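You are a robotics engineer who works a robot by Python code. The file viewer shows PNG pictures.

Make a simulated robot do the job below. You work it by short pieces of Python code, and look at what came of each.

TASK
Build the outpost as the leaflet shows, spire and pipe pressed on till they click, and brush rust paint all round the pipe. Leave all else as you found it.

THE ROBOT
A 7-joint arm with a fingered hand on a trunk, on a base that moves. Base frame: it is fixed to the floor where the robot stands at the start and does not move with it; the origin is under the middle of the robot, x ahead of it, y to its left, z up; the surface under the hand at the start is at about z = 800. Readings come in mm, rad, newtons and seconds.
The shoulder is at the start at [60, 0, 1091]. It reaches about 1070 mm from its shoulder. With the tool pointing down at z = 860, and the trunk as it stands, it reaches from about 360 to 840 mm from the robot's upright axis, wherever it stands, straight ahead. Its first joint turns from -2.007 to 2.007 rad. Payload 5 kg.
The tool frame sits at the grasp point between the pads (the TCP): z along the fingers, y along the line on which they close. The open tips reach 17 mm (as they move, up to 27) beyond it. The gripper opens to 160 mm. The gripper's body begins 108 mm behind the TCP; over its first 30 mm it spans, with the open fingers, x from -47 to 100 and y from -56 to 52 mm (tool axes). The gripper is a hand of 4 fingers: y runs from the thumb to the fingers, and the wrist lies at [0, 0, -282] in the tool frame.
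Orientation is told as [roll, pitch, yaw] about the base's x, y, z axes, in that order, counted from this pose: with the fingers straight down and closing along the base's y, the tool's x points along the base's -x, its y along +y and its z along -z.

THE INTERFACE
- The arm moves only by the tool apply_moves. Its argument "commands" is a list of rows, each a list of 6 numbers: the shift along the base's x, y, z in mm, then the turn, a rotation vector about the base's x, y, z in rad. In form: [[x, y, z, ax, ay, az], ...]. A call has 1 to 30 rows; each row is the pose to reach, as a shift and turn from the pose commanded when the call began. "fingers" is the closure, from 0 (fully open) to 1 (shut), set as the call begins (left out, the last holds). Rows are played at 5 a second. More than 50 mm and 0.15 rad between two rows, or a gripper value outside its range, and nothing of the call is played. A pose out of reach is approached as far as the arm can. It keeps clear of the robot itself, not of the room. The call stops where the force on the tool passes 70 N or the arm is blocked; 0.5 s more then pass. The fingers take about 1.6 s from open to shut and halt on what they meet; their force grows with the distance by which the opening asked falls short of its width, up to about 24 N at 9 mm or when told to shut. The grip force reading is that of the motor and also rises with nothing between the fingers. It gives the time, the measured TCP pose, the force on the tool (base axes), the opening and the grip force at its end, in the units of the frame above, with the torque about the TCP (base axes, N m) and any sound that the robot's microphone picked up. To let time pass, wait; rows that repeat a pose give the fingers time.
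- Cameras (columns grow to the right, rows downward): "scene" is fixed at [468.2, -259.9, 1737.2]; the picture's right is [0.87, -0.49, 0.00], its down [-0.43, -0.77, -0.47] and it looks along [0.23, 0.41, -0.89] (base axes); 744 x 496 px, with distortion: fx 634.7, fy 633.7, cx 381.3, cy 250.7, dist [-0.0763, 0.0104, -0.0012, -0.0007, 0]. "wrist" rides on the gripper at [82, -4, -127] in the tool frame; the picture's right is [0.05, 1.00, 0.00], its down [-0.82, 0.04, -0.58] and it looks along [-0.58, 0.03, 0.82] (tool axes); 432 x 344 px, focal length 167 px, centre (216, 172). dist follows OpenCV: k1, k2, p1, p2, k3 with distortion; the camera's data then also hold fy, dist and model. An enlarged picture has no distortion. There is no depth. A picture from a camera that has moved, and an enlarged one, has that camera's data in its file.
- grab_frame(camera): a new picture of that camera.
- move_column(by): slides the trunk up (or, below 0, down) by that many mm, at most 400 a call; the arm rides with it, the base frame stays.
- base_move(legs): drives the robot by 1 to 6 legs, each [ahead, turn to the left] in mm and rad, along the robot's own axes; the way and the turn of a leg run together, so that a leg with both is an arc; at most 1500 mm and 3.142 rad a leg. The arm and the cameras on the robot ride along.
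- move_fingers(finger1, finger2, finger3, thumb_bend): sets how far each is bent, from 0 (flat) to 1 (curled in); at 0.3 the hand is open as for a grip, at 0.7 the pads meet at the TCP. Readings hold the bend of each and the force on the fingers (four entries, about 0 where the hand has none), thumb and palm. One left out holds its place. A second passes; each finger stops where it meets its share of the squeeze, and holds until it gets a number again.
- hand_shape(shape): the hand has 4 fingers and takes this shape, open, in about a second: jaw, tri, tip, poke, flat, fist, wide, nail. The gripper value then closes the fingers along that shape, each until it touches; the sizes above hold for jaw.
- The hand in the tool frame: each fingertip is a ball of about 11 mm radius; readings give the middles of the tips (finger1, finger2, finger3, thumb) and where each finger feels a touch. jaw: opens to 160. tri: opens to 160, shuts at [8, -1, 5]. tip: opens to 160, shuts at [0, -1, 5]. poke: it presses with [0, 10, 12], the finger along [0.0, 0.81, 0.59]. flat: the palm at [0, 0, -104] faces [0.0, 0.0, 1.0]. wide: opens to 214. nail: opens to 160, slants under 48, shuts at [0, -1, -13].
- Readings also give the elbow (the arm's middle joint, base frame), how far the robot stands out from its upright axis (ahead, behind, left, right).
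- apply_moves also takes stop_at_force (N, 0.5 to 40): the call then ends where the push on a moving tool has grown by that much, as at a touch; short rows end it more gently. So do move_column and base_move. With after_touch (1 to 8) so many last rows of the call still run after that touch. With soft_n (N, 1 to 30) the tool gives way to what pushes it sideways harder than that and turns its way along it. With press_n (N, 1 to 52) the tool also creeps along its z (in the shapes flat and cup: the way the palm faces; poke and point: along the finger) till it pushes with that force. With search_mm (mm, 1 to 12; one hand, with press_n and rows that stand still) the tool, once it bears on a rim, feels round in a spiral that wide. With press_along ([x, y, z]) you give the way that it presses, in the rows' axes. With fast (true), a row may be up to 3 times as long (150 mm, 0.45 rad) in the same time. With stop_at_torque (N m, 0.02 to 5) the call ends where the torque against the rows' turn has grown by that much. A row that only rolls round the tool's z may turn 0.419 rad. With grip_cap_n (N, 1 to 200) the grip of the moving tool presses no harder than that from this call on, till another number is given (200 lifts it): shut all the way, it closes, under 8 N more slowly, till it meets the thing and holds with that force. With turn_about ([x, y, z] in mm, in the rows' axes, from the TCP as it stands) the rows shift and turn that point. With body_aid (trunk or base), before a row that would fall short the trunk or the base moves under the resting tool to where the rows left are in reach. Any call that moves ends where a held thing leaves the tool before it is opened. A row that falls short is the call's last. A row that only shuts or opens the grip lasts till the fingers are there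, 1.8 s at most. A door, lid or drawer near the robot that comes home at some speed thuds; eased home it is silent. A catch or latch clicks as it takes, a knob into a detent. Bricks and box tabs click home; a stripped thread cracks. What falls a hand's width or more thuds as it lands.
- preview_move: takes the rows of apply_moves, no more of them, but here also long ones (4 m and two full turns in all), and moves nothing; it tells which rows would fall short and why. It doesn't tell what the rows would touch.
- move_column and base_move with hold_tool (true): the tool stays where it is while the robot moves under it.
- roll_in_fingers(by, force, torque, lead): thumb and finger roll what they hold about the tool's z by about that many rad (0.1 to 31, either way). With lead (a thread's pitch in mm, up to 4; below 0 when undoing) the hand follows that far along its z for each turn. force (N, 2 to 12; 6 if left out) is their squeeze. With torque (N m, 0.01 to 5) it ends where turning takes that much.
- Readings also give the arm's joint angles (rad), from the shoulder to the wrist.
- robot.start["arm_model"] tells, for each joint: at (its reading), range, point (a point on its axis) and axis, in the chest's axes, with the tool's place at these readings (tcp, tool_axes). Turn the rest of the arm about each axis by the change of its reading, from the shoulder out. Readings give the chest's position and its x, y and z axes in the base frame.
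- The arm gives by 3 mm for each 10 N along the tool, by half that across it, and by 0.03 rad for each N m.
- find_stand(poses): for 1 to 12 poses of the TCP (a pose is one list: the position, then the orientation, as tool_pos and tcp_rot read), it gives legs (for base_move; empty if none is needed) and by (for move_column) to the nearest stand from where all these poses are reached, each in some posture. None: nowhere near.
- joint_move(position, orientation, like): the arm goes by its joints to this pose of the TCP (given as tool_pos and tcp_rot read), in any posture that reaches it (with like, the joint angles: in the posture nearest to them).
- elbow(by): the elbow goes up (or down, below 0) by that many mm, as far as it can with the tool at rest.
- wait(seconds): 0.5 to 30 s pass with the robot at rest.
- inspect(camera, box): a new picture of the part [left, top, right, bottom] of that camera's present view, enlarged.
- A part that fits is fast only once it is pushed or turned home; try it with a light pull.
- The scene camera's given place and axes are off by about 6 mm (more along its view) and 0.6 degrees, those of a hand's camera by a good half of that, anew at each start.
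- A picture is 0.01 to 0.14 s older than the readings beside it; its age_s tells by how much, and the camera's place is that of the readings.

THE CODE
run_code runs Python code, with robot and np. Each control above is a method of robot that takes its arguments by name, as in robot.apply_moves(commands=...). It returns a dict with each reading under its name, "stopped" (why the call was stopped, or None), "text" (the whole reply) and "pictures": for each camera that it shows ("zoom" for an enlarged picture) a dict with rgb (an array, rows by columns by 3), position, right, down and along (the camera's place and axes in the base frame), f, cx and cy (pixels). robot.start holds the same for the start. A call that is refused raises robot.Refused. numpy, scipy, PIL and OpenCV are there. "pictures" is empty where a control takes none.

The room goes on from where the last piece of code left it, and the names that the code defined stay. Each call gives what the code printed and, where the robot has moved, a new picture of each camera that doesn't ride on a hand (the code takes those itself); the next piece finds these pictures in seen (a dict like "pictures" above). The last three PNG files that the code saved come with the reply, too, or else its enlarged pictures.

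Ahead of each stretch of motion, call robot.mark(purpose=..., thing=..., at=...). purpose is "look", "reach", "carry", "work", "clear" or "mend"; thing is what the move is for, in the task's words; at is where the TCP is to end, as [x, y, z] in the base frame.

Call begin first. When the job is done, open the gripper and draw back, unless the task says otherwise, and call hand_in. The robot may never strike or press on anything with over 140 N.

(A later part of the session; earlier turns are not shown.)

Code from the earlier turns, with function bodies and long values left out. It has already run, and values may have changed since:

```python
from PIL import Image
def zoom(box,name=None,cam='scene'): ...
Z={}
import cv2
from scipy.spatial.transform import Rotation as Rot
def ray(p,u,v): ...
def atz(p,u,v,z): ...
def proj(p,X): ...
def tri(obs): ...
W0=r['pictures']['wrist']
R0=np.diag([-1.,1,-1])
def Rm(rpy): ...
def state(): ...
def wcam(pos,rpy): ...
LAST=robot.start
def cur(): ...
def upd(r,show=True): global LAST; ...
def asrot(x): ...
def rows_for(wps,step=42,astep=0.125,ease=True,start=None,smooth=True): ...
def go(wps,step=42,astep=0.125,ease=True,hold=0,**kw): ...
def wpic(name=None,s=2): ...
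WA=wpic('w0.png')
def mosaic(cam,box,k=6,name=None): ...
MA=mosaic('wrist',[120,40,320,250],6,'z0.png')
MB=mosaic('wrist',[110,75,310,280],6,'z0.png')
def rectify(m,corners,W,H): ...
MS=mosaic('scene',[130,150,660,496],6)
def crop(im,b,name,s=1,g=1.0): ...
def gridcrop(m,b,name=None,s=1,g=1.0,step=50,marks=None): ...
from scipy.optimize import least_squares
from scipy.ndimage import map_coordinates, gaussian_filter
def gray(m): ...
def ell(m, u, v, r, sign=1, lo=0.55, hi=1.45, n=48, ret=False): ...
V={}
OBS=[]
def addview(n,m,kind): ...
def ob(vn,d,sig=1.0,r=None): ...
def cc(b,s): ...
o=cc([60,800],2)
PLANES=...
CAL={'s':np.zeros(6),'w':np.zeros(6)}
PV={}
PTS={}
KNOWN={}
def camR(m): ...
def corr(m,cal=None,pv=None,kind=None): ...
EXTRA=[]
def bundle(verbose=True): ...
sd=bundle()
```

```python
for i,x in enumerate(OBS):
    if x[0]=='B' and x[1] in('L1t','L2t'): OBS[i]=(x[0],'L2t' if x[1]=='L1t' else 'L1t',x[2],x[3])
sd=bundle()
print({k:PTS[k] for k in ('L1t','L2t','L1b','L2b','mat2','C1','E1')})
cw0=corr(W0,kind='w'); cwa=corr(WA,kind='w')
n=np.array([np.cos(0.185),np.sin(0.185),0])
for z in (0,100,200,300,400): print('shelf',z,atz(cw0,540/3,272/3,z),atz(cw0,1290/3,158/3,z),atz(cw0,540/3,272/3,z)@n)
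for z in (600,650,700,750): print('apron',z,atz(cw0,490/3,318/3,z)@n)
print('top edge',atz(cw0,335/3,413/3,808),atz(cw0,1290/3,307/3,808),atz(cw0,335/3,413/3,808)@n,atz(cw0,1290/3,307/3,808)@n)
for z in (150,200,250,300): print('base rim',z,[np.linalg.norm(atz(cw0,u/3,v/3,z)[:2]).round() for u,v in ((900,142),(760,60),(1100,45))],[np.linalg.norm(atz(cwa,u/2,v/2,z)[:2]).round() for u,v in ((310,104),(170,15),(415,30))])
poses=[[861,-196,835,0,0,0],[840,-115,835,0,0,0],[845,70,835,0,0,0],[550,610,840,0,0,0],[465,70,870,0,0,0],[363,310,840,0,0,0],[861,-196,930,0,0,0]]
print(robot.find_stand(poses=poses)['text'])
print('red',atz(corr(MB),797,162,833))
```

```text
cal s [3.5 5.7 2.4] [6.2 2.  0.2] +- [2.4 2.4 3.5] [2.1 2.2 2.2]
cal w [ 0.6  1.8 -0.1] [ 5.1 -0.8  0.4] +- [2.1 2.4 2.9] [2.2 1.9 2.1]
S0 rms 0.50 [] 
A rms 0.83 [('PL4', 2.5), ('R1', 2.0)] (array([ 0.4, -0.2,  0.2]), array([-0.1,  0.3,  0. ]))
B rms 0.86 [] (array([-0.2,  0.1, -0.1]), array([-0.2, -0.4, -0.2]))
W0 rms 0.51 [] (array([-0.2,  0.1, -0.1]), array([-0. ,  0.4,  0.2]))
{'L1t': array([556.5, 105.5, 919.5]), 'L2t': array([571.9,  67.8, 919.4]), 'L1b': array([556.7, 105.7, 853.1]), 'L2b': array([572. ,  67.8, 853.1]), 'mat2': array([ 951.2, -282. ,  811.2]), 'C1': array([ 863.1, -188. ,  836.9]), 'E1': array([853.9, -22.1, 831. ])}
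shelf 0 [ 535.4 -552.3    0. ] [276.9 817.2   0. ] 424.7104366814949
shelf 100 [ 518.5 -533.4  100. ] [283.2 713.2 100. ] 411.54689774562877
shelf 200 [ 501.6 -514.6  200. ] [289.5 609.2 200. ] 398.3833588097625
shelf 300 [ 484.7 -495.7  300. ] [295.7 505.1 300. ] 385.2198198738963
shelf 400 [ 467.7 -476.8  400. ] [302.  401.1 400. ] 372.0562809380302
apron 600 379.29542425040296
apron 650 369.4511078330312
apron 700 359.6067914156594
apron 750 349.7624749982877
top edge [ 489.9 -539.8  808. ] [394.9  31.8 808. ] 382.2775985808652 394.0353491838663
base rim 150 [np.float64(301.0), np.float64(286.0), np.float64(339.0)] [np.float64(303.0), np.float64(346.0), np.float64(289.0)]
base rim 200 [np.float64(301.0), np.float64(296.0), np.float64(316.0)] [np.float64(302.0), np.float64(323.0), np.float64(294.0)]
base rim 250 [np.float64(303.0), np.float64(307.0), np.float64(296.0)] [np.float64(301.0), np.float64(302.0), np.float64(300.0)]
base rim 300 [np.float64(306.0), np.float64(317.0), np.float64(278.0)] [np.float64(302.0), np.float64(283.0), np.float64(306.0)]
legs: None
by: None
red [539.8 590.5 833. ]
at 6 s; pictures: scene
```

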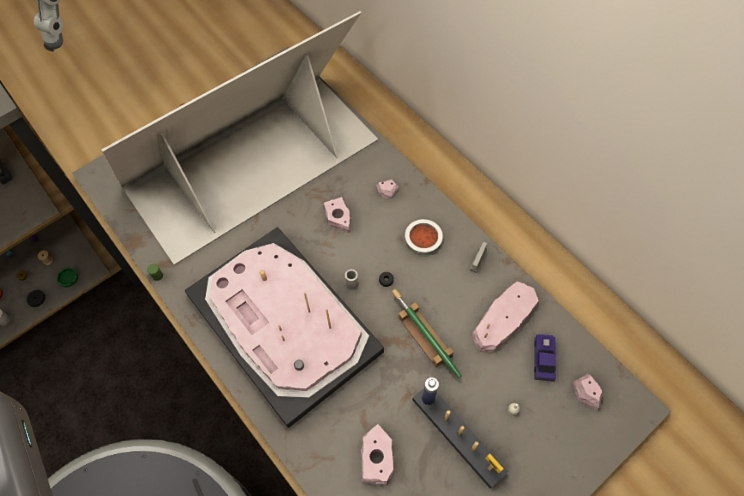

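```python
for ps in ([poses[0]],[poses[1]],[poses[2]],[poses[3]],[poses[0],poses[1],poses[2],poses[4],poses[6]],[poses[0],poses[1],poses[2],poses[4],poses[6],poses[5]],[poses[0],[540,590,840,0,0,0]]):
    print(ps,robot.find_stand(poses=ps)['text'].replace('\n',' '))
def prev(wps):
    p0,r0=cur()
    rows=[[float(x) for x in np.r_[np.array(p)-p0,(asrot(r)*r0.inv()).as_rotvec()]] for p,r in wps]
    return robot.preview_move(commands=rows)['text'].split('\n')[0]
for p in ([861,-196,835],[840,-115,835],[845,70,835],[800,-100,835],[820,-30,835],[810,-190,835]):
    print(p,prev([((480,200,1140),(0,0,-0.5)),((600,0,950),(0,0,0)),(p,(0,0,0))]))
print(LAST['joint angles'],LAST['elbow'],LAST['chest position'])
```

```text
[[861, -196, 835, 0, 0, 0]] legs: [[0.0, -1.107], [167.7, 0.0], [0.0, 1.107]] by: 0.0
[[840, -115, 835, 0, 0, 0]] legs: [[0.0, -0.785], [106.1, 0.0], [0.0, 0.785]] by: 0.0
[[845, 70, 835, 0, 0, 0]] legs: [[75.0, 0.0]] by: 0.0
[[550, 610, 840, 0, 0, 0]] legs: [[0.0, -1.571], [-225.0, 0.0], [0.0, 1.571]] by: 0.0
[[861, -196, 835, 0, 0, 0], [840, -115, 835, 0, 0, 0], [845, 70, 835, 0, 0, 0], [465, 70, 870, 0, 0, 0], [861, -196, 930, 0, 0, 0]] legs: [[0.0, -0.785], [106.1, 0.0], [0.0, 0.785]] by: 100.0
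[[861, -196, 835, 0, 0, 0], [840, -115, 835, 0, 0, 0], [845, 70, 835, 0, 0, 0], [465, 70, 870, 0, 0, 0], [861, -196, 930, 0, 0, 0], [363, 310, 840, 0, 0, 0]] legs: [[0.0, -0.785], [106.1, 0.0], [0.0, 0.785]] by: 100.0
[[861, -196, 835, 0, 0, 0], [540, 590, 840, 0, 0, 0]] legs: None by: None
[861, -196, 835] would fall short: row 3 (row 3: the arm is stretched; short by 50.0 mm and 0.0 rad; no clear posture reaches the last pose from here; it does with the base 100.0 mm ahead and 0.0 to the left; it does with the tool turned by [0.0, -0.524, 0.0] rad about the base axes; with body_aid the robot looks for a place from which the rows are in reach)
[840, -115, 835] would fall short: row 3 (row 3: the arm is stretched; short by 6.0 mm and 0.0 rad; no clear posture reaches the last pose from here; it does with the base 100.0 mm ahead and 0.0 to the left; it does with the tool turned by [0.0, -0.262, 0.0] rad about the base axes; with body_aid the robot looks for a place from which the rows are in reach)
[845, 70, 835] would fall short: row 3 (row 3: the arm is stretched; short by 5.0 mm and 0.0 rad; no clear posture reaches the last pose from here; it does with the base 100.0 mm ahead and 0.0 to the left; it does with the tool turned by [0.0, -0.262, 0.0] rad about the base axes; with body_aid the robot looks for a place from which the rows are in reach)
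[800, -100, 835] every row is in reach
[820, -30, 835] every row is in reach
[810, -190, 835] every row is in reach
[-0.787, 0.902, 0.52, 0.508, -1.206, 2.234, -0.38] [273.2, 245.2, 1303.5] [0.8, -0.1, 1091.0]
at 6 s; pictures: scene
```

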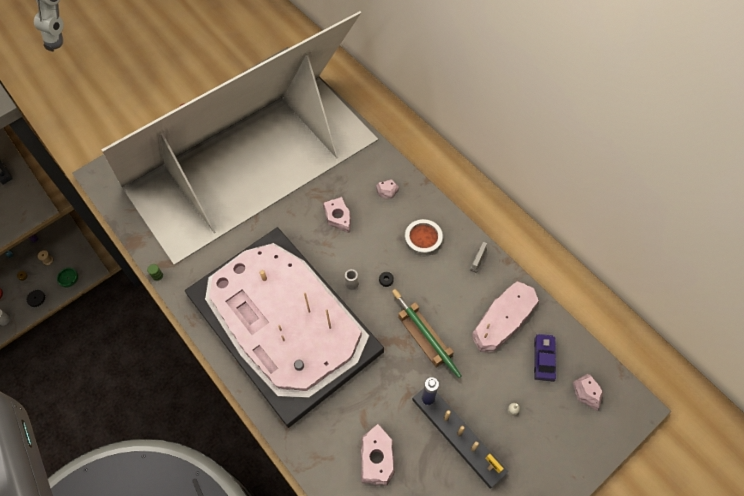

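```python
cW=corr(V['W0']); o=cc([0,0],3)
for z in (821,823,825):
    Y=np.array([atz(cW,*o(*q),z) for q in ((720,164),(761,167),(720,255),(683,251))]); print(z,Y.mean(0),Y[0]-Y[3],Y[1]-Y[0])
    T=np.array([atz(cW,*o(*q),z) for q in ((717,146),(774,151),(724,264),(670,259))]); print('  top',T.mean(0),np.linalg.norm(T[0]-T[3]),np.linalg.norm(T[1]-T[0]),np.linalg.norm(T[2]-T[3]))
print('bottom',[atz(cW,*o(*q),811) for q in ((706,124),(760,128),(660,235))])
print('tyre2',atz(cW,*o(332,582),820.5))
cS=corr(MS)
def ortho(m,c,z,half=60,ppm=8,ang=0,name=None,g=1.0,grid=True):
    cm=corr(m); hx,hy=(half,half) if np.isscalar(half) else half
    ex=np.array([np.sin(ang),-np.cos(ang),0]); ey=-np.array([np.cos(ang),np.sin(ang),0])  # right = -y, down = -x
    C=np.array([c[0],c[1],z]); cs=[C+ex*a*hx+ey*b*hy for a,b in((-1,-1),(1,-1),(1,1),(-1,1))]
    src=np.array([proj(cm,X) for X in cs],np.float32); W,H=int(2*hx*ppm),int(2*hy*ppm)
    im=cv2.warpPerspective(m['rgb'],cv2.getPerspectiveTransform(src,np.array([[0,0],[W,0],[W,H],[0,H]],np.float32)),(W,H),flags=cv2.INTER_CUBIC)
    im=np.clip(im*g,0,255).astype(np.uint8)
    if grid:
        ov=im.copy()
        for a in range(-int(hx//10)*10,int(hx)+1,10): cv2.line(ov,(int(W/2+a*ppm),0),(int(W/2+a*ppm),H),(0,255,255) if a else (255,0,0),1)
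        for a in range(-int(hy//10)*10,int(hy)+1,10): cv2.line(ov,(0,int(H/2+a*ppm)),(W,int(H/2+a*ppm)),(0,255,255) if a else (255,0,0),1)
        im=cv2.addWeighted(im,0.7,ov,0.3,0)
    if name: Image.fromarray(im).save(name)
    return im
ortho(MS,(515,125),853,(150,100),5,0.185,'z0.png')
Image.fromarray(np.hstack([ortho(MS,(840,-112),825,45,8,-0.55,g=1.6),ortho(MA,(840,-112),825,45,8,-0.55,g=1.6)])).save('z1.png')
```

```text
821 [ 551.6 -207.1  821. ] [-27.2   2.8   0. ] [ 0.4 10.3  0. ]
  top [ 550.5 -207.3  821. ] 35.27727184011529 14.312039928025508 14.35595359815033
823 [ 550.2 -208.   823. ] [-27.    2.8   0. ] [ 0.4 10.3  0. ]
  top [ 549.1 -208.3  823. ] 35.0367245651646 14.214449552577104 14.258063785893704
825 [ 548.8 -208.9  825. ] [-26.8   2.8   0. ] [ 0.4 10.2  0. ]
  top [ 547.7 -209.2  825. ] 34.79617729021379 14.116859177128644 14.160173973637091
bottom [array([ 532.5, -212.7,  811. ]), array([ 533. , -198.9,  811. ]), array([ 567.4, -216.4,  811. ])]
tyre2 [ 698.3 -291.6  820.5]
at 6 s; pictures: z0.png, z1.png
```

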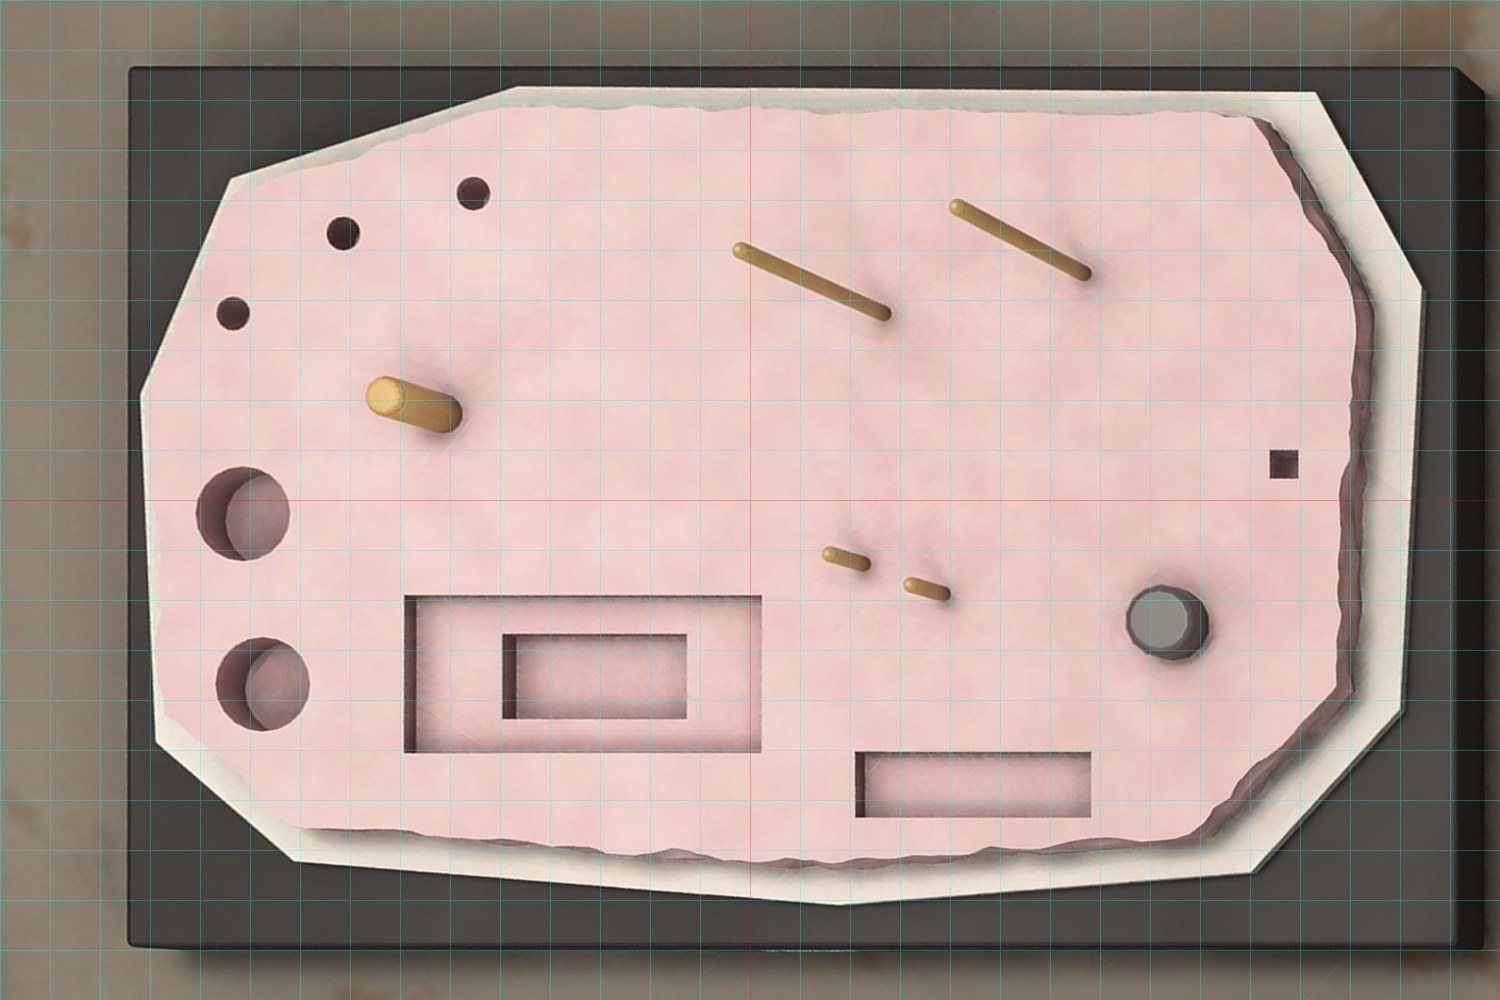

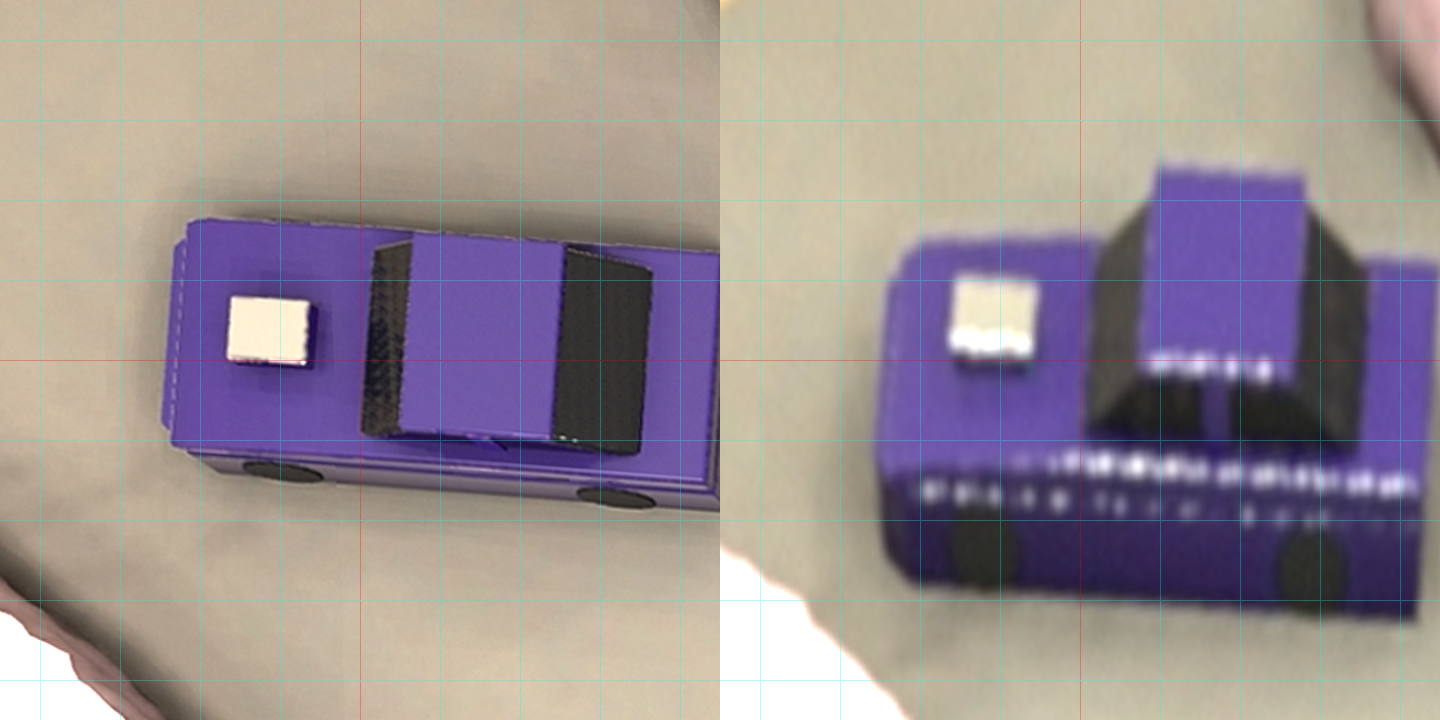

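```python
robot.mark(purpose='reach',thing='blue and yellow block (step 2)',at=[550,-208,832])
r=upd(robot.base_move(legs=[[66,0]])); print(r['robot x, y, heading'],r['chest position'],r['chest axes'])
r=upd(robot.hand_shape(shape='tip')); print(r['fingertips'],r['bend'])
go([((548,330,1130),(0,0,-0.85)),((548,170,1045),(0,0,-0.8))])
print(LAST['fingertips'])
MC=addview('C',mosaic('wrist',[100,20,330,260],6,'z0.png'),'w')
```

```text
t 7.0 pos [545.2, 562.2, 1143.7] rot [0.001, 0.003, -0.944] F [-1.1, 1.1, 0.1] w 160.1 ff [0.0, 0.0, 0.0, 0.0, 0.1, 0.1] stop None
[64.3, -3.2, -0.008] [65.7, 0.9, 1091.4] [[1.0, 0.0004, 0.0009], [-0.0004, 1.0, -0.0002], [-0.0009, 0.0002, 1.0]]
t 7.9 pos [545.0, 560.7, 1140.4] rot [0.001, 0.003, -0.946] F [0.4, 0.2, -0.7] w 160.1 ff [0.1, 0.1, 0.0, 0.1, 0.0, 0.1] stop None
[[30.4, 123.3, -13.6], [-0.2, 89.9, 6.4], [-29.9, 122.9, -13.4], [-0.2, -93.2, 4.4]] [0.04, 0.3, 0.04, 0.27]
t 10.6 pos [548.3, 168.6, 1045.5] rot [0.002, 0.0, -0.799] F [-0.3, 0.6, 0.6] w 160.1 ff [0.0, 0.1, 0.0, 0.0, 0.0, 0.0] stop None
    ["joints allow a turn about the tool's z of: [3.665, -2.793]"]
[[30.6, 124.9, -15.1], [-0.2, 89.9, 6.4], [-30.2, 125.1, -14.4], [-0.2, -93.2, 4.4]]
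at 11 s; pictures: scene, z0.png
```

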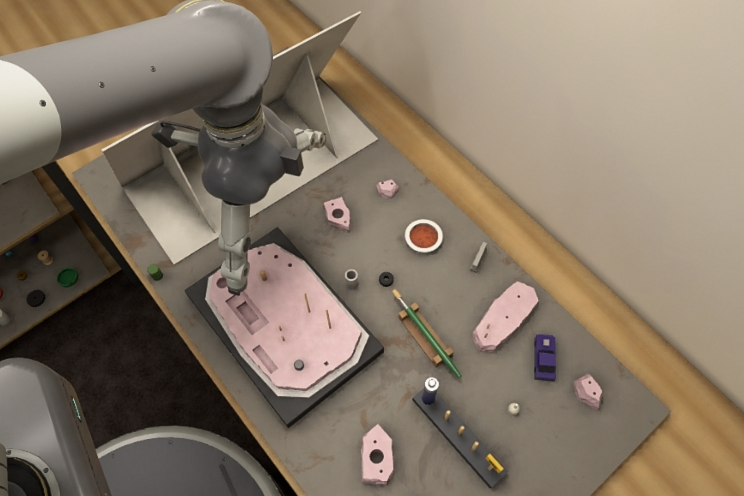

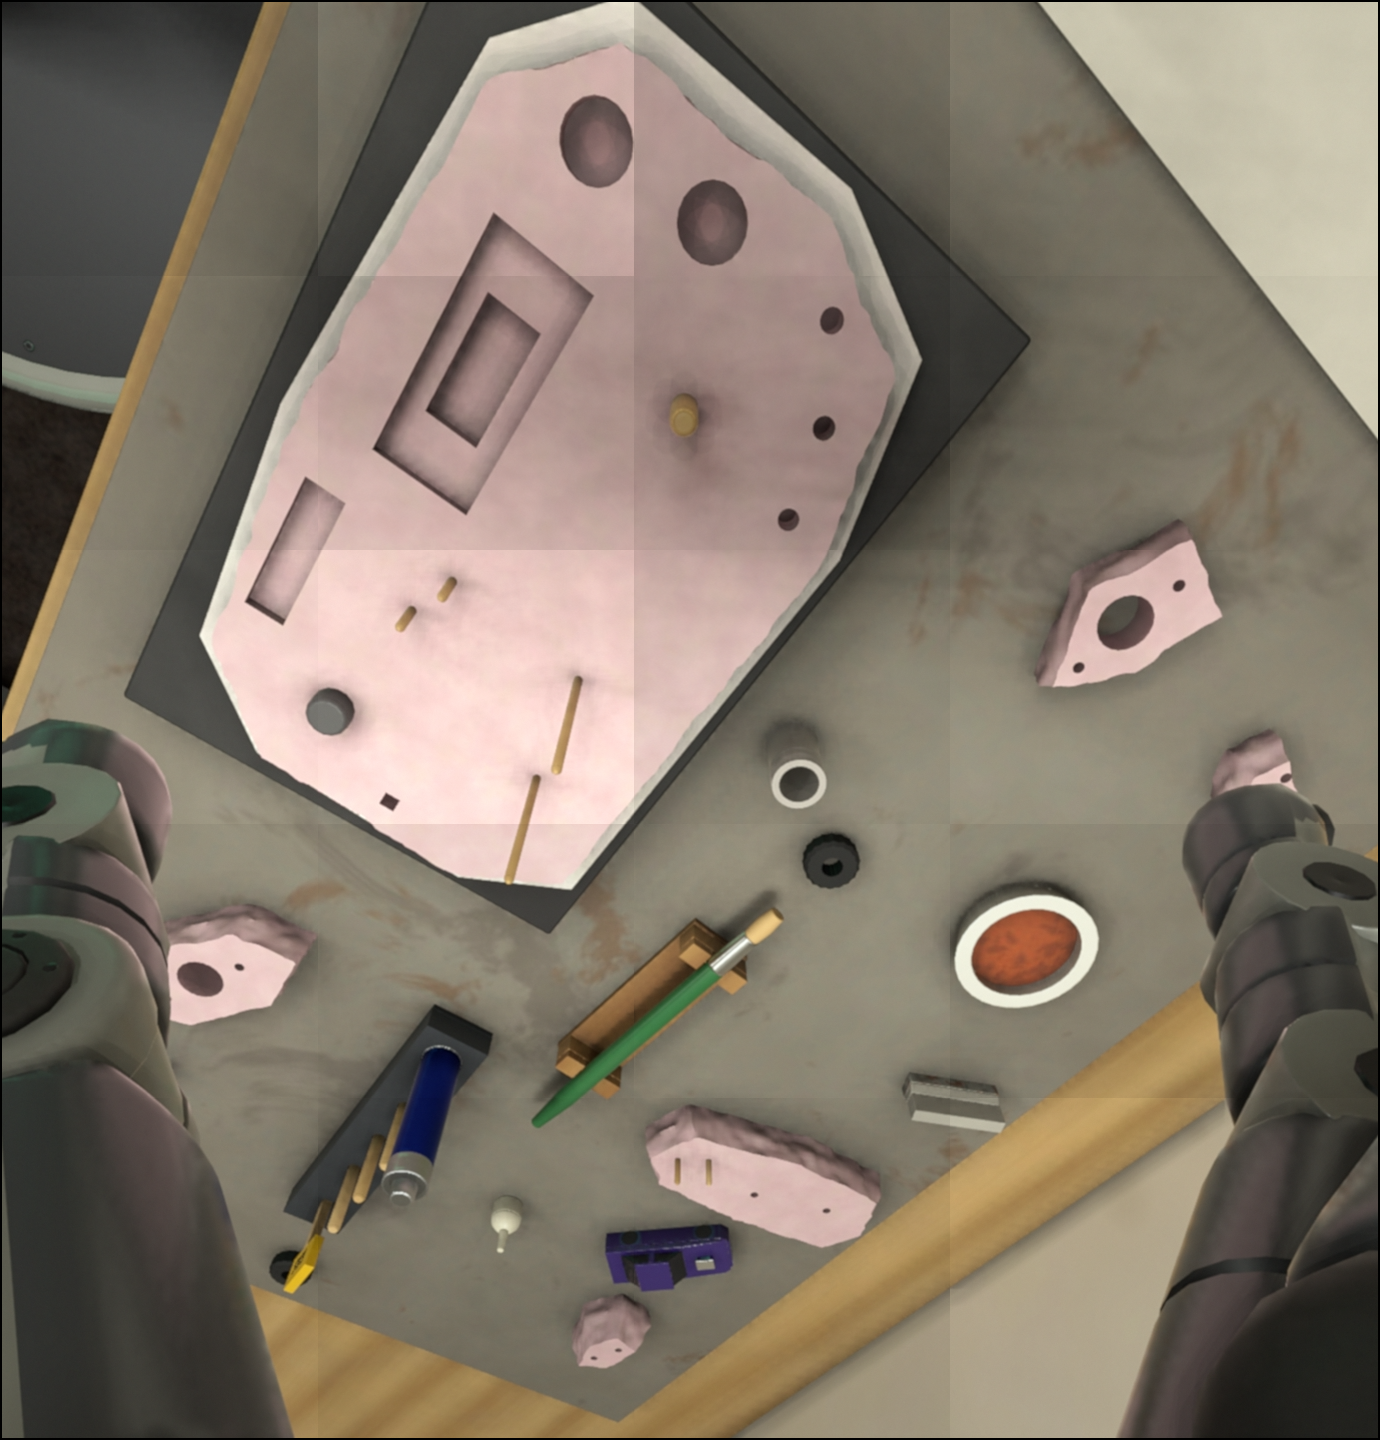

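```python
ob('C',dict(PL2=(1030,340),PL3=(549,934),PL4=(124,694),h1=(832,320,12),h2=(824,428,11),h3=(788,519,10),sq=(389,802),hg=(712,222,38),hr=(596,141,41),
 c1=(494,212),c2=(594,295),c3=(466,515),c4=(373,449),i1=(489,292),i2=(541,333),i3=(477,448),i4=(425,411),b1=(306,477),b2=(345,503),b3=(283,625),b4=(245,602),
 L1t=(556,769),L2t=(509,880),L1b=(578,680),L2b=(536,779),s1t=(443,596),s2t=(400,626),s1b=(452,582),s2b=(411,611),Tt=(684,422),Pt=(327,716),w1=(490,38),w3=(852,189),w4=(922,359),w9=(200,636),
 A2=(1078,667,5.5),A1=(1179,585,6),A0=(1126,622,27),pipe=(799,783,18),E1=(826.5,1210.5),E2=(754,1195),e1t=(709,1183),e2t=(677.5,1182),dish=(1026,951),D1=(239,967,4.5),D0=(200,979,20),C1=(618,1350),C2=(594,1358),spt=(500,1249),bre=(537,1123),scoop=(705,1265),tyre1=(832,867),B1=(1286,778),mat2=(619,1421)))
sd=bundle()
robot.mark(purpose='reach',thing='blue and yellow block (step 2)',at=[550,-208,832])
go([((549,-130,950),(0,0,-0.25)),((550,-208,872),(0,0,-0.10))],fingers=0.82)
print(LAST['fingertips'],LAST['bend'])
MD=addview('D',mosaic('wrist',[100,40,360,270],6,'z0.png'),'w')
```

```text
cal s [6.4 5.4 4.8] [7.3 0.4 0.8] +- [2.1 2.2 3.3] [1.5 1.8 2. ]
cal w [1.3 4.  1.3] [6.9 0.9 0.2] +- [1.6 2.5 2.8] [1.6 1.5 1.9]
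S0 rms 0.70 [('PL4', 3.6)] 
A rms 0.79 [('R1', 2.0), ('R2', 2.1)] (array([0.6, 0.1, 0. ]), array([ 0.2,  0.7, -0.5]))
B rms 0.87 [] (array([-0.2,  0.1, -0.1]), array([-0.2, -0.1, -0.4]))
W0 rms 0.54 [] (array([-0.2,  0.1, -0.2]), array([-0.3,  0.8, -0.2]))
C rms 0.62 [('PL4', 2.7)] (array([-0.1, -0.2,  0.3]), array([-0.4, -1.2,  1.1]))
t 13.5 pos [551.9, -205.3, 870.8] rot [0.004, 0.001, -0.106] F [0.3, 0.6, 0.4] w 29.6 ff [0.0, 0.0, 0.0, 0.0, 0.1, 0.1] stop None
    ["joints allow a turn about the tool's z of: [6.283, -1.396]"]
[[30.1, 123.8, -13.9], [0.4, 22.5, 6.0], [-30.6, 123.8, -14.0], [0.1, -27.3, 3.9]] [0.02, 0.64, 0.02, 0.62]
at 14 s; pictures: scene, z0.png
```

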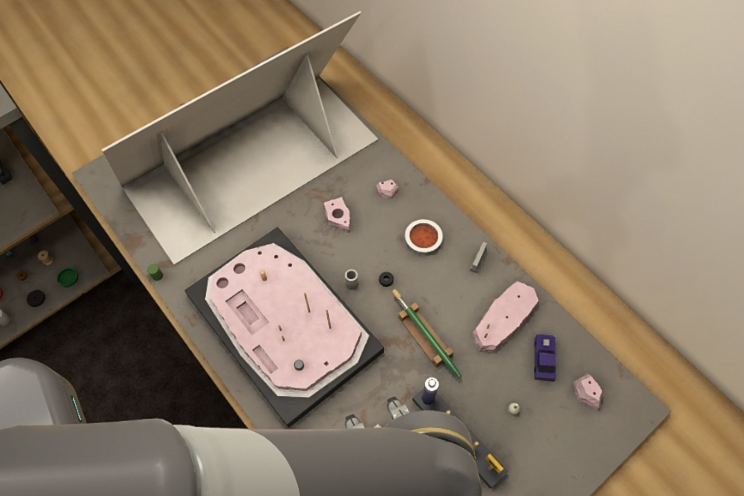

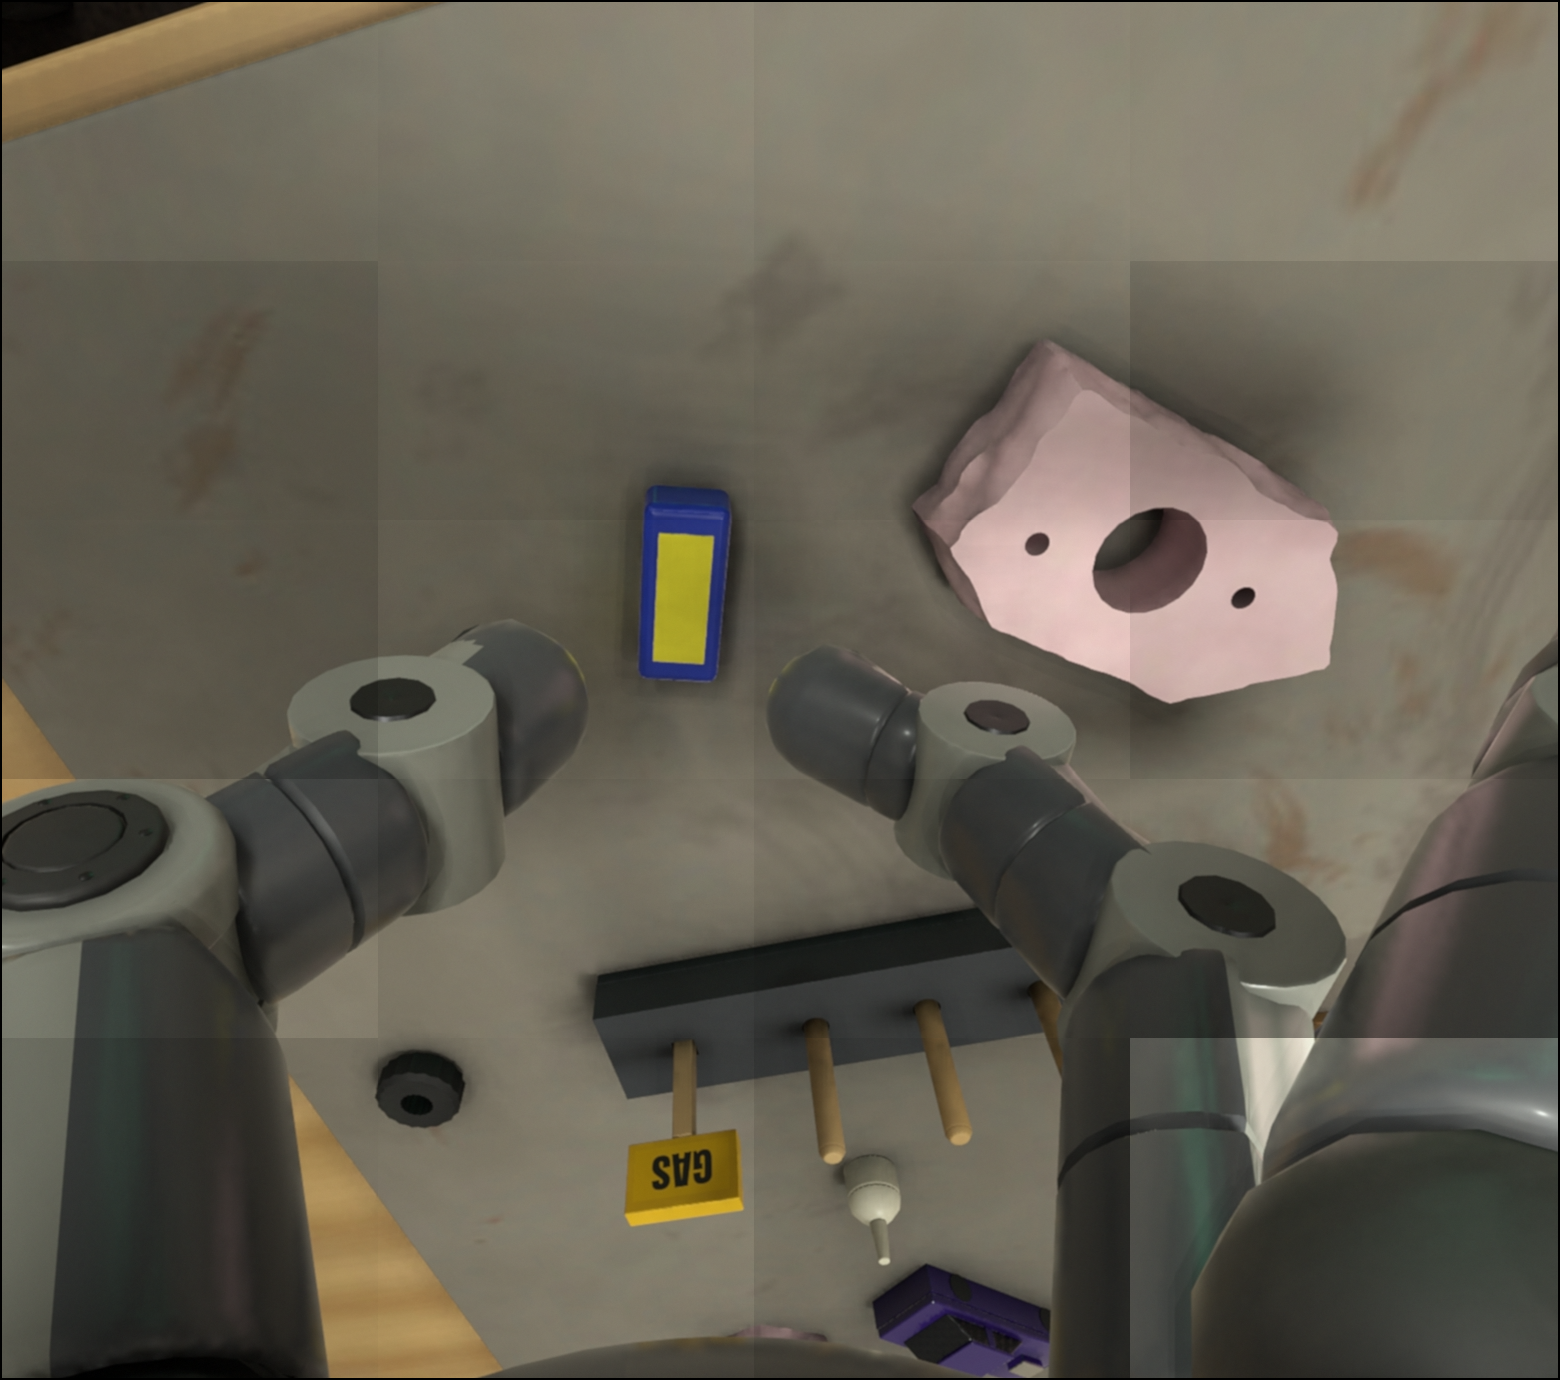

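```python
def toolR(rpy): return Rm(rpy)@R0
Rt0=toolR(robot.start['tcp_rot'])
MOUNT_R=Rt0.T@camR(W0); MOUNT_P=Rt0.T@(np.array(W0['position'])-np.array(robot.start['tool_pos']))
print(MOUNT_P,np.round(MOUNT_R,4).tolist())
def tool_of(m,refined=True):
    R=camR(m)@MOUNT_R.T; p=np.array(m['position'])-R@MOUNT_P
    if refined and m.get('name') in PV:
        pv=PV[m['name']]; Q=Rot.from_rotvec(pv[3:]).as_matrix(); R=Q@R; p=np.array(m['position'])+pv[:3]-R@MOUNT_P
    return p,R
def rpy_of(R): return Rot.from_matrix(R@R0.T).as_euler('xyz')
for n in 'ABCD':
    p,R=tool_of(V[n],False); print(n,p,np.round(rpy_of(R),4).tolist())
ob('D',dict(D2=(1037,544,12),D1=(1243,597,11),D0=(1150,560,54),y1=(658,532),y2=(714,535),y3=(704,665),y4=(652,661),tyre2=(417,1104),spt=(884,1261),p3t=(833,1157),p2t=(960,1138),R2=(593,1018)))
PLANES['y']=['y1','y2','y3','y4']
sd=bundle()
def ballpts(m,X,r,n=72):
    c=corr(m); d=X-c['position']; D=np.linalg.norm(d); d/=D
    a=np.cross(d,[0,0,1.]); a/=np.linalg.norm(a); b=np.cross(d,a)
    rr=r*np.sqrt(1-(r/D)**2); C=X-d*r*r/D
    return np.array([proj(c,C+rr*(np.cos(t)*a+np.sin(t)*b)) for t in np.linspace(0,2*np.pi,n,endpoint=False)])
p,R=tool_of(MD); tips=np.array(LAST['fingertips'])
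mk=np.vstack([ballpts(MD,p+R@tips[1],11,24),ballpts(MD,p+R@tips[3],11,24)])
gridcrop(MD,[400,450,960,850],'z0.png',2.5,1.5,marks=mk);
```

```text
[  81.4   -5.9 -126.3] [[0.0511, -0.8147, -0.5776], [0.9987, 0.0419, 0.0293], [0.0003, -0.5784, 0.8158]]
A [ 469.   109.3 1073.4] [-0.0023, -0.004, -0.4486]
B [ 480.4  560.6 1142.6] [0.0007, 0.0041, -0.9487]
C [ 548.1  170.3 1046.3] [0.0018, 0.0024, -0.8015]
D [ 550.5 -203.8  873.6] [0.0009, 0.0013, -0.1058]
cal s [6.9 4.5 6.3] [ 7.1  1.3 -0.5] +- [1.9 2.1 3.4] [1.4 1.8 1.8]
cal w [1.3 5.5 2.1] [5.3 1.6 0. ] +- [1.5 2.5 2.9] [1.5 1.3 1.8]
S0 rms 0.73 [('PL4', 3.6)] 
A rms 0.79 [('R1', 2.0)] (array([0.6, 0. , 0.1]), array([-0.5,  0.7, -0.5]))
B rms 0.81 [] (array([-0.2,  0.1, -0.1]), array([-0.2, -0. , -0.6]))
W0 rms 0.56 [] (array([-0.2,  0.2,  0. ]), array([ 0.3,  0.1, -0.1]))
C rms 0.62 [('PL4', 2.6)] (array([-0.1, -0.2,  0.5]), array([-0.3, -1.4,  1.3]))
D rms 0.36 [] (array([-0.1, -0.1, -0.4]), array([0., 1., 0.]))
at 14 s; pictures: z0.png
```

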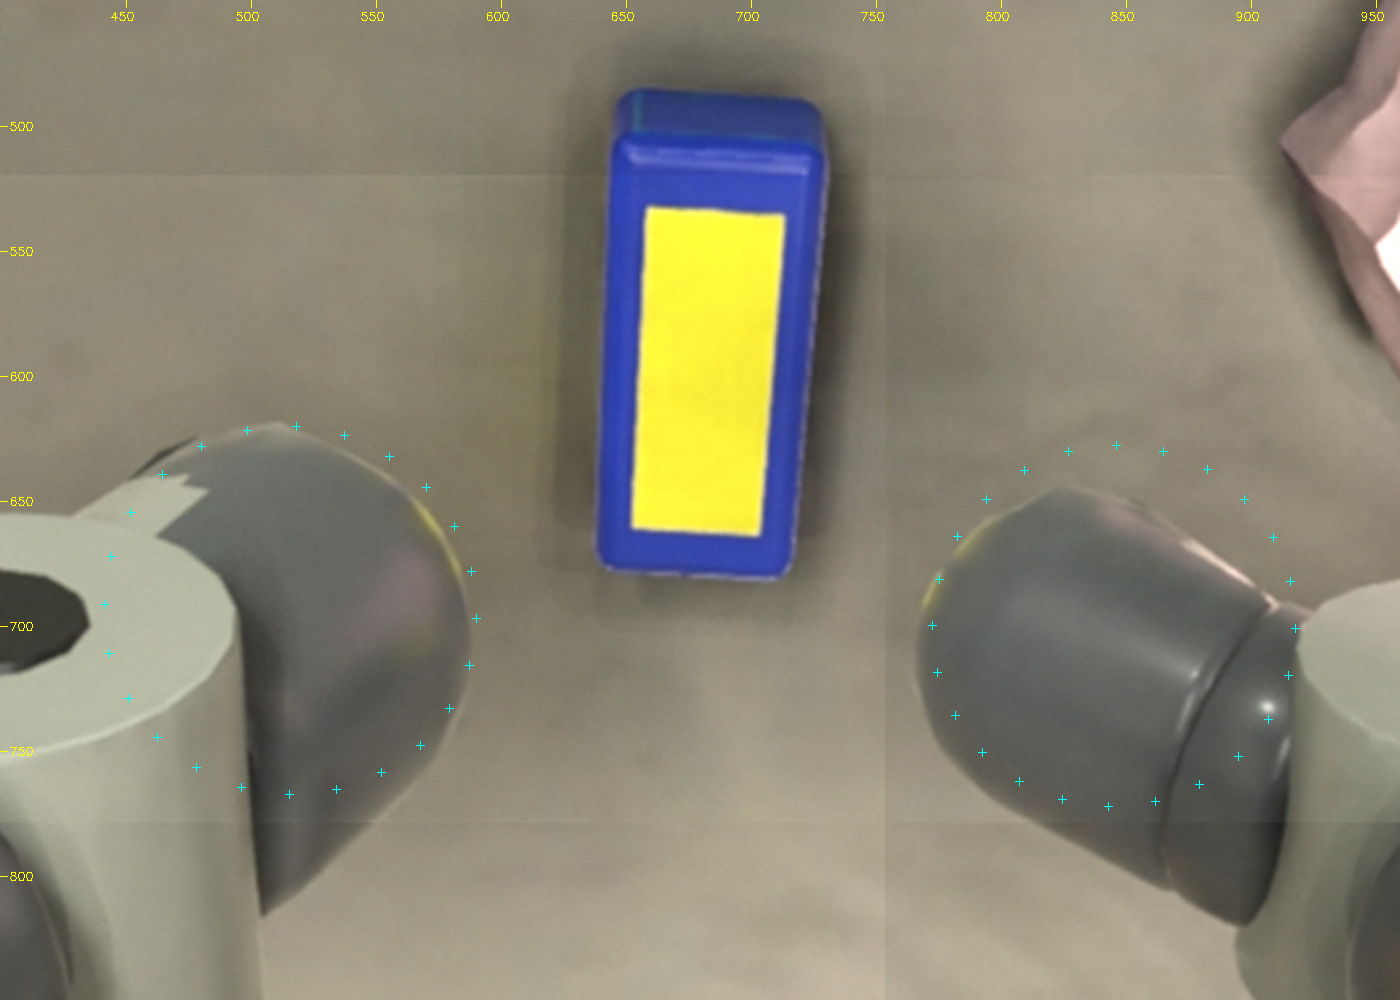

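```python
MOUNT_P=np.array([82,-4,-127.])
for n in 'ABCD':
    p,R=tool_of(V[n],False); print(n,p,np.round(rpy_of(R),4).tolist())
def toolpx(m,X,cw):
    R=MOUNT_R@Rot.from_rotvec(cw[3:]).as_matrix(); p=MOUNT_P+MOUNT_R@cw[:3]
    Y=R.T@(np.array(X)-p); return np.array([m['cx']+m['f']*Y[0]/Y[2],m['cy']+m['f']*Y[1]/Y[2]])
EXTRA[:]=[lambda cs,cw: np.r_[toolpx(MD,[0,22.5,6],cw)-[840,711],toolpx(MD,[0,-27.3,4],cw)-[514,703]]/4]
sd=bundle()
p,R=tool_of(MC)
mk=np.vstack([ballpts(MC,p+R@[0,90,6.4],11,24),ballpts(MC,p+R@[0,-93,4.4],11,24)])
Image.fromarray(np.hstack([gridcrop(MC,[0,680,260,960],None,2.5,1.5,marks=mk),gridcrop(MC,[1120,720,1380,1000],None,2.5,1.5,marks=mk)])).save('z0.png')
print({k:PTS[k] for k in('y1','y2','y3','y4','D0','tyre2','mat2','h1')})
c=corr(MD); o=cc([400,450],2.5)
print('bottom edge at z..',[atz(c,*o(725,93),z) for z in (806,808,810,812)],'top edge',atz(c,*o(722,150),PTS['y1'][2]-1),atz(c,*o(695,577),PTS['y1'][2]-.5))
```

```text
A [ 468.7  107.4 1072.7] [-0.0023, -0.004, -0.4486]
B [ 479.2  559.  1141.9] [0.0007, 0.0041, -0.9487]
C [ 547.2  168.6 1045.6] [0.0018, 0.0024, -0.8015]
D [ 550.9 -205.7  872.9] [0.0009, 0.0013, -0.1058]
cal s [7.  5.8 5.9] [ 6.8  0.7 -1.6] +- [1.6 1.5 2.2] [1.4 1.6 1.1]
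cal w [-0.1  4.3  2.5] [ 5.3  1.9 -1.1] +- [0.5 0.5 1.8] [1.5 1.2 1.3]
S0 rms 0.73 [('PL4', 3.6)] 
A rms 0.79 [('R1', 2.0)] (array([0.5, 0.1, 0.1]), array([-0.4,  0.7, -0.4]))
B rms 0.85 [] (array([-0.2,  0.1, -0.1]), array([-0.2,  0. , -0.7]))
W0 rms 0.55 [] (array([-0.2,  0.2,  0. ]), array([ 0.3,  0.2, -0.1]))
C rms 0.63 [('PL4', 2.6)] (array([ 0. , -0.3,  0.5]), array([-0.4, -1.6,  1.3]))
D rms 0.37 [] (array([-0.1, -0. , -0.5]), array([0.1, 1.1, 0.2]))
{'y1': array([ 538.9, -211.6,  823.8]), 'y2': array([ 539.9, -201.4,  823.8]), 'y3': array([ 566.4, -204.6,  823.8]), 'y4': array([ 565. , -214.7,  823.9]), 'D0': array([ 545.9, -124.6,  831.2]), 'tyre2': array([ 700.4, -290.9,  821. ]), 'mat2': array([ 955. , -280.7,  810.5]), 'h1': array([535.2, 232.1, 853.4])}
bottom edge at z.. [array([ 536.7, -205.8,  806. ]), array([ 536.1, -205.7,  808. ]), array([ 535.4, -205.7,  810. ]), array([ 534.8, -205.6,  812. ])] top edge [ 535.4 -205.8  822.8] [ 569.8 -210.   823.3]
at 14 s; pictures: z0.png
```

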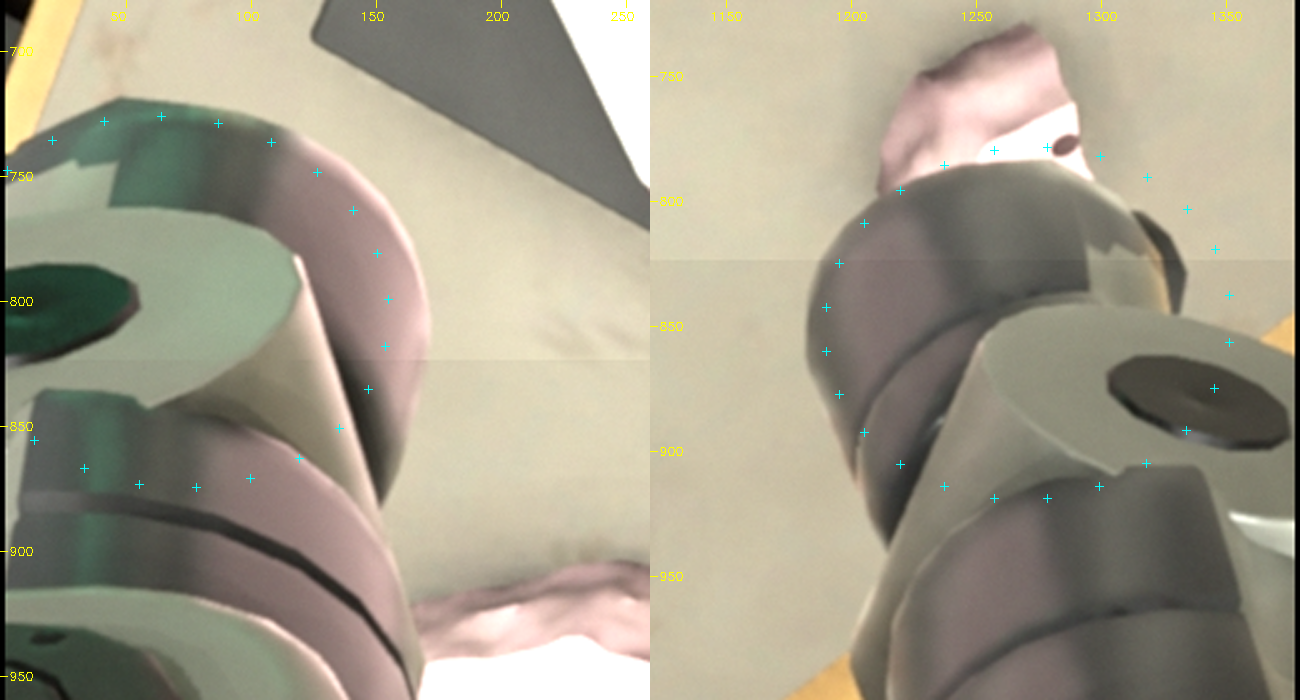

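```python
EXTRA.append(lambda cs,cw: np.array([(cw[2]+1.0)/1.5]))
sd=bundle(False)
def cur():
    m=robot.grab_frame(camera='wrist')['pictures']['wrist']
    p,R=tool_of(m,False); return p,Rot.from_matrix(R@R0.T)
def here():
    p,r=cur(); print('here',p,np.round(r.as_euler('xyz'),4).tolist()); return p,r
Y=np.array([PTS[k] for k in('y1','y2','y3','y4')]); cb=Y.mean(0); d=(Y[3]+Y[2]-Y[0]-Y[1]); yaw=np.arctan2(d[1],d[0]); print(cb,yaw,PTS['mat2'],CAL['w'][:3])
def tcp_for(P,yaw,off):  # place the tool-frame point off at world point P
    return np.array(P,float)-toolR((0,0,yaw))@np.array(off,float)
T=tcp_for([cb[0],cb[1],0],yaw,[0,-2,0])
robot.mark(purpose='reach',thing='blue and yellow block (step 2)',at=[float(T[0]),float(T[1]),829])
go([((T[0],T[1],850),(0,0,yaw)),((T[0],T[1],834),None)],step=14)
p,r=here()
rows=[[float(T[0]-p[0]),float(T[1]-p[1]),-1.2*(i+1),0,0,0] for i in range(9)]+[[0,0,2.0,0,0,0]]
r=upd(robot.apply_moves(commands=rows,stop_at_force=2.5,after_touch=1)); print(r['text'])
here()
```

```text
[ 551.7 -208.   825.3] -0.11794667510983724 [ 954.5 -280.8  812. ] [0.  4.6 0.5]
t 14.8 pos [550.6, -204.9, 833.6] rot [0.0, 0.0, -0.113] F [0.2, 0.1, -0.6] w 29.4 ff [0.1, 0.1, 0.0, 0.1, 0.0, 0.0] stop None
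    ["joints allow a turn about the tool's z of: [6.283, -1.571]"]
here [ 549.9 -205.7  833.6] [0.0006, 0.002, -0.1157]
t 16.8 pos [550.0, -205.0, 844.6] rot [0.0, -0.001, -0.112] F [-1.3, 0.4, -0.5] w 30.1 ff [0.0, 0.0, 0.0, 0.0, 0.1, 0.1] stop None
    ["joints allow a turn about the tool's z of: [6.283, -1.571]", 'a touch in row 4; it went on from row 10']
clock: 16.8
tool_pos: [550.0, -205.0, 844.6]
tcp_rot: [0.0, -0.001, -0.112]
force: [-1.3, 0.4, -0.5]
torque: [0.01, 0.03, -0.01]
width: 30.1
grip_force: 0.0
shape: tip
bend: [0.02, 0.63, 0.02, 0.62]
finger forces: [0.0, 0.0, 0.0, 0.0, 0.1, 0.1]
fingertips: [[30.1, 123.1, -13.0], [0.0, 25.2, 5.8], [-29.6, 123.2, -12.4], [-0.6, -26.8, 3.7]]
joint angles: [0.768, 0.489, 0.368, 2.053, -0.478, 0.752, -1.864]
elbow: [287.8, -139.4, 1415.9]
joints allow a turn about the tool's z of: [6.283, -1.571]
a touch in row 4; it went on from row 10
trunk travel left (down, up): [-701.0, 289.0]
robot x, y, heading: [64.3, -3.2, -0.008]
stands out: [544.0, 302.0, 345.0, 345.0]
chest position: [66.8, 0.1, 1091.6]
chest axes: [[1.0, 0.0002, -0.0004], [-0.0002, 1.0, 0.0002], [0.0004, -0.0002, 1.0]]
here [ 548.8 -205.8  844.2] [0.0016, -0.0011, -0.114]
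at 17 s; pictures: scene
```

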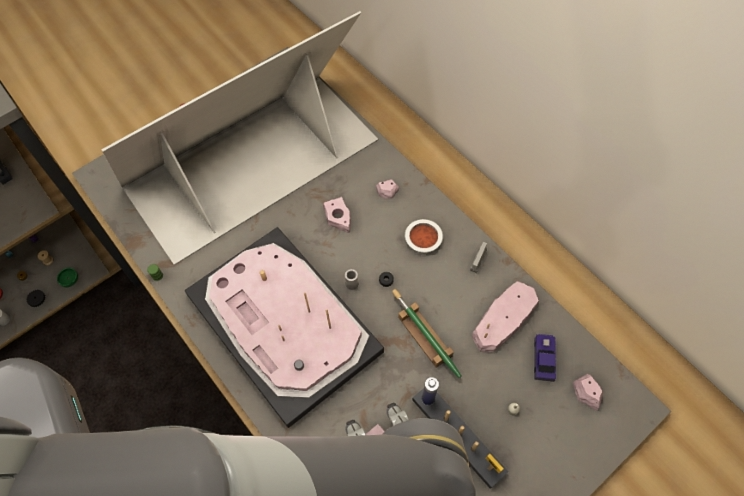

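```python
ME=addview('E',mosaic('wrist',[130,70,360,260],6,None),'w')
c=corr(ME)
gridcrop(ME,[0,0,1380,1140],'z0.png',1,1.2,100,marks=[proj(c,PTS[k]) for k in('y1','y2','y3','y4','D0','D1','D2','tyre2','p3t','p2t','R2','spt')]);
```

```text
at 17 s; pictures: z0.png
```

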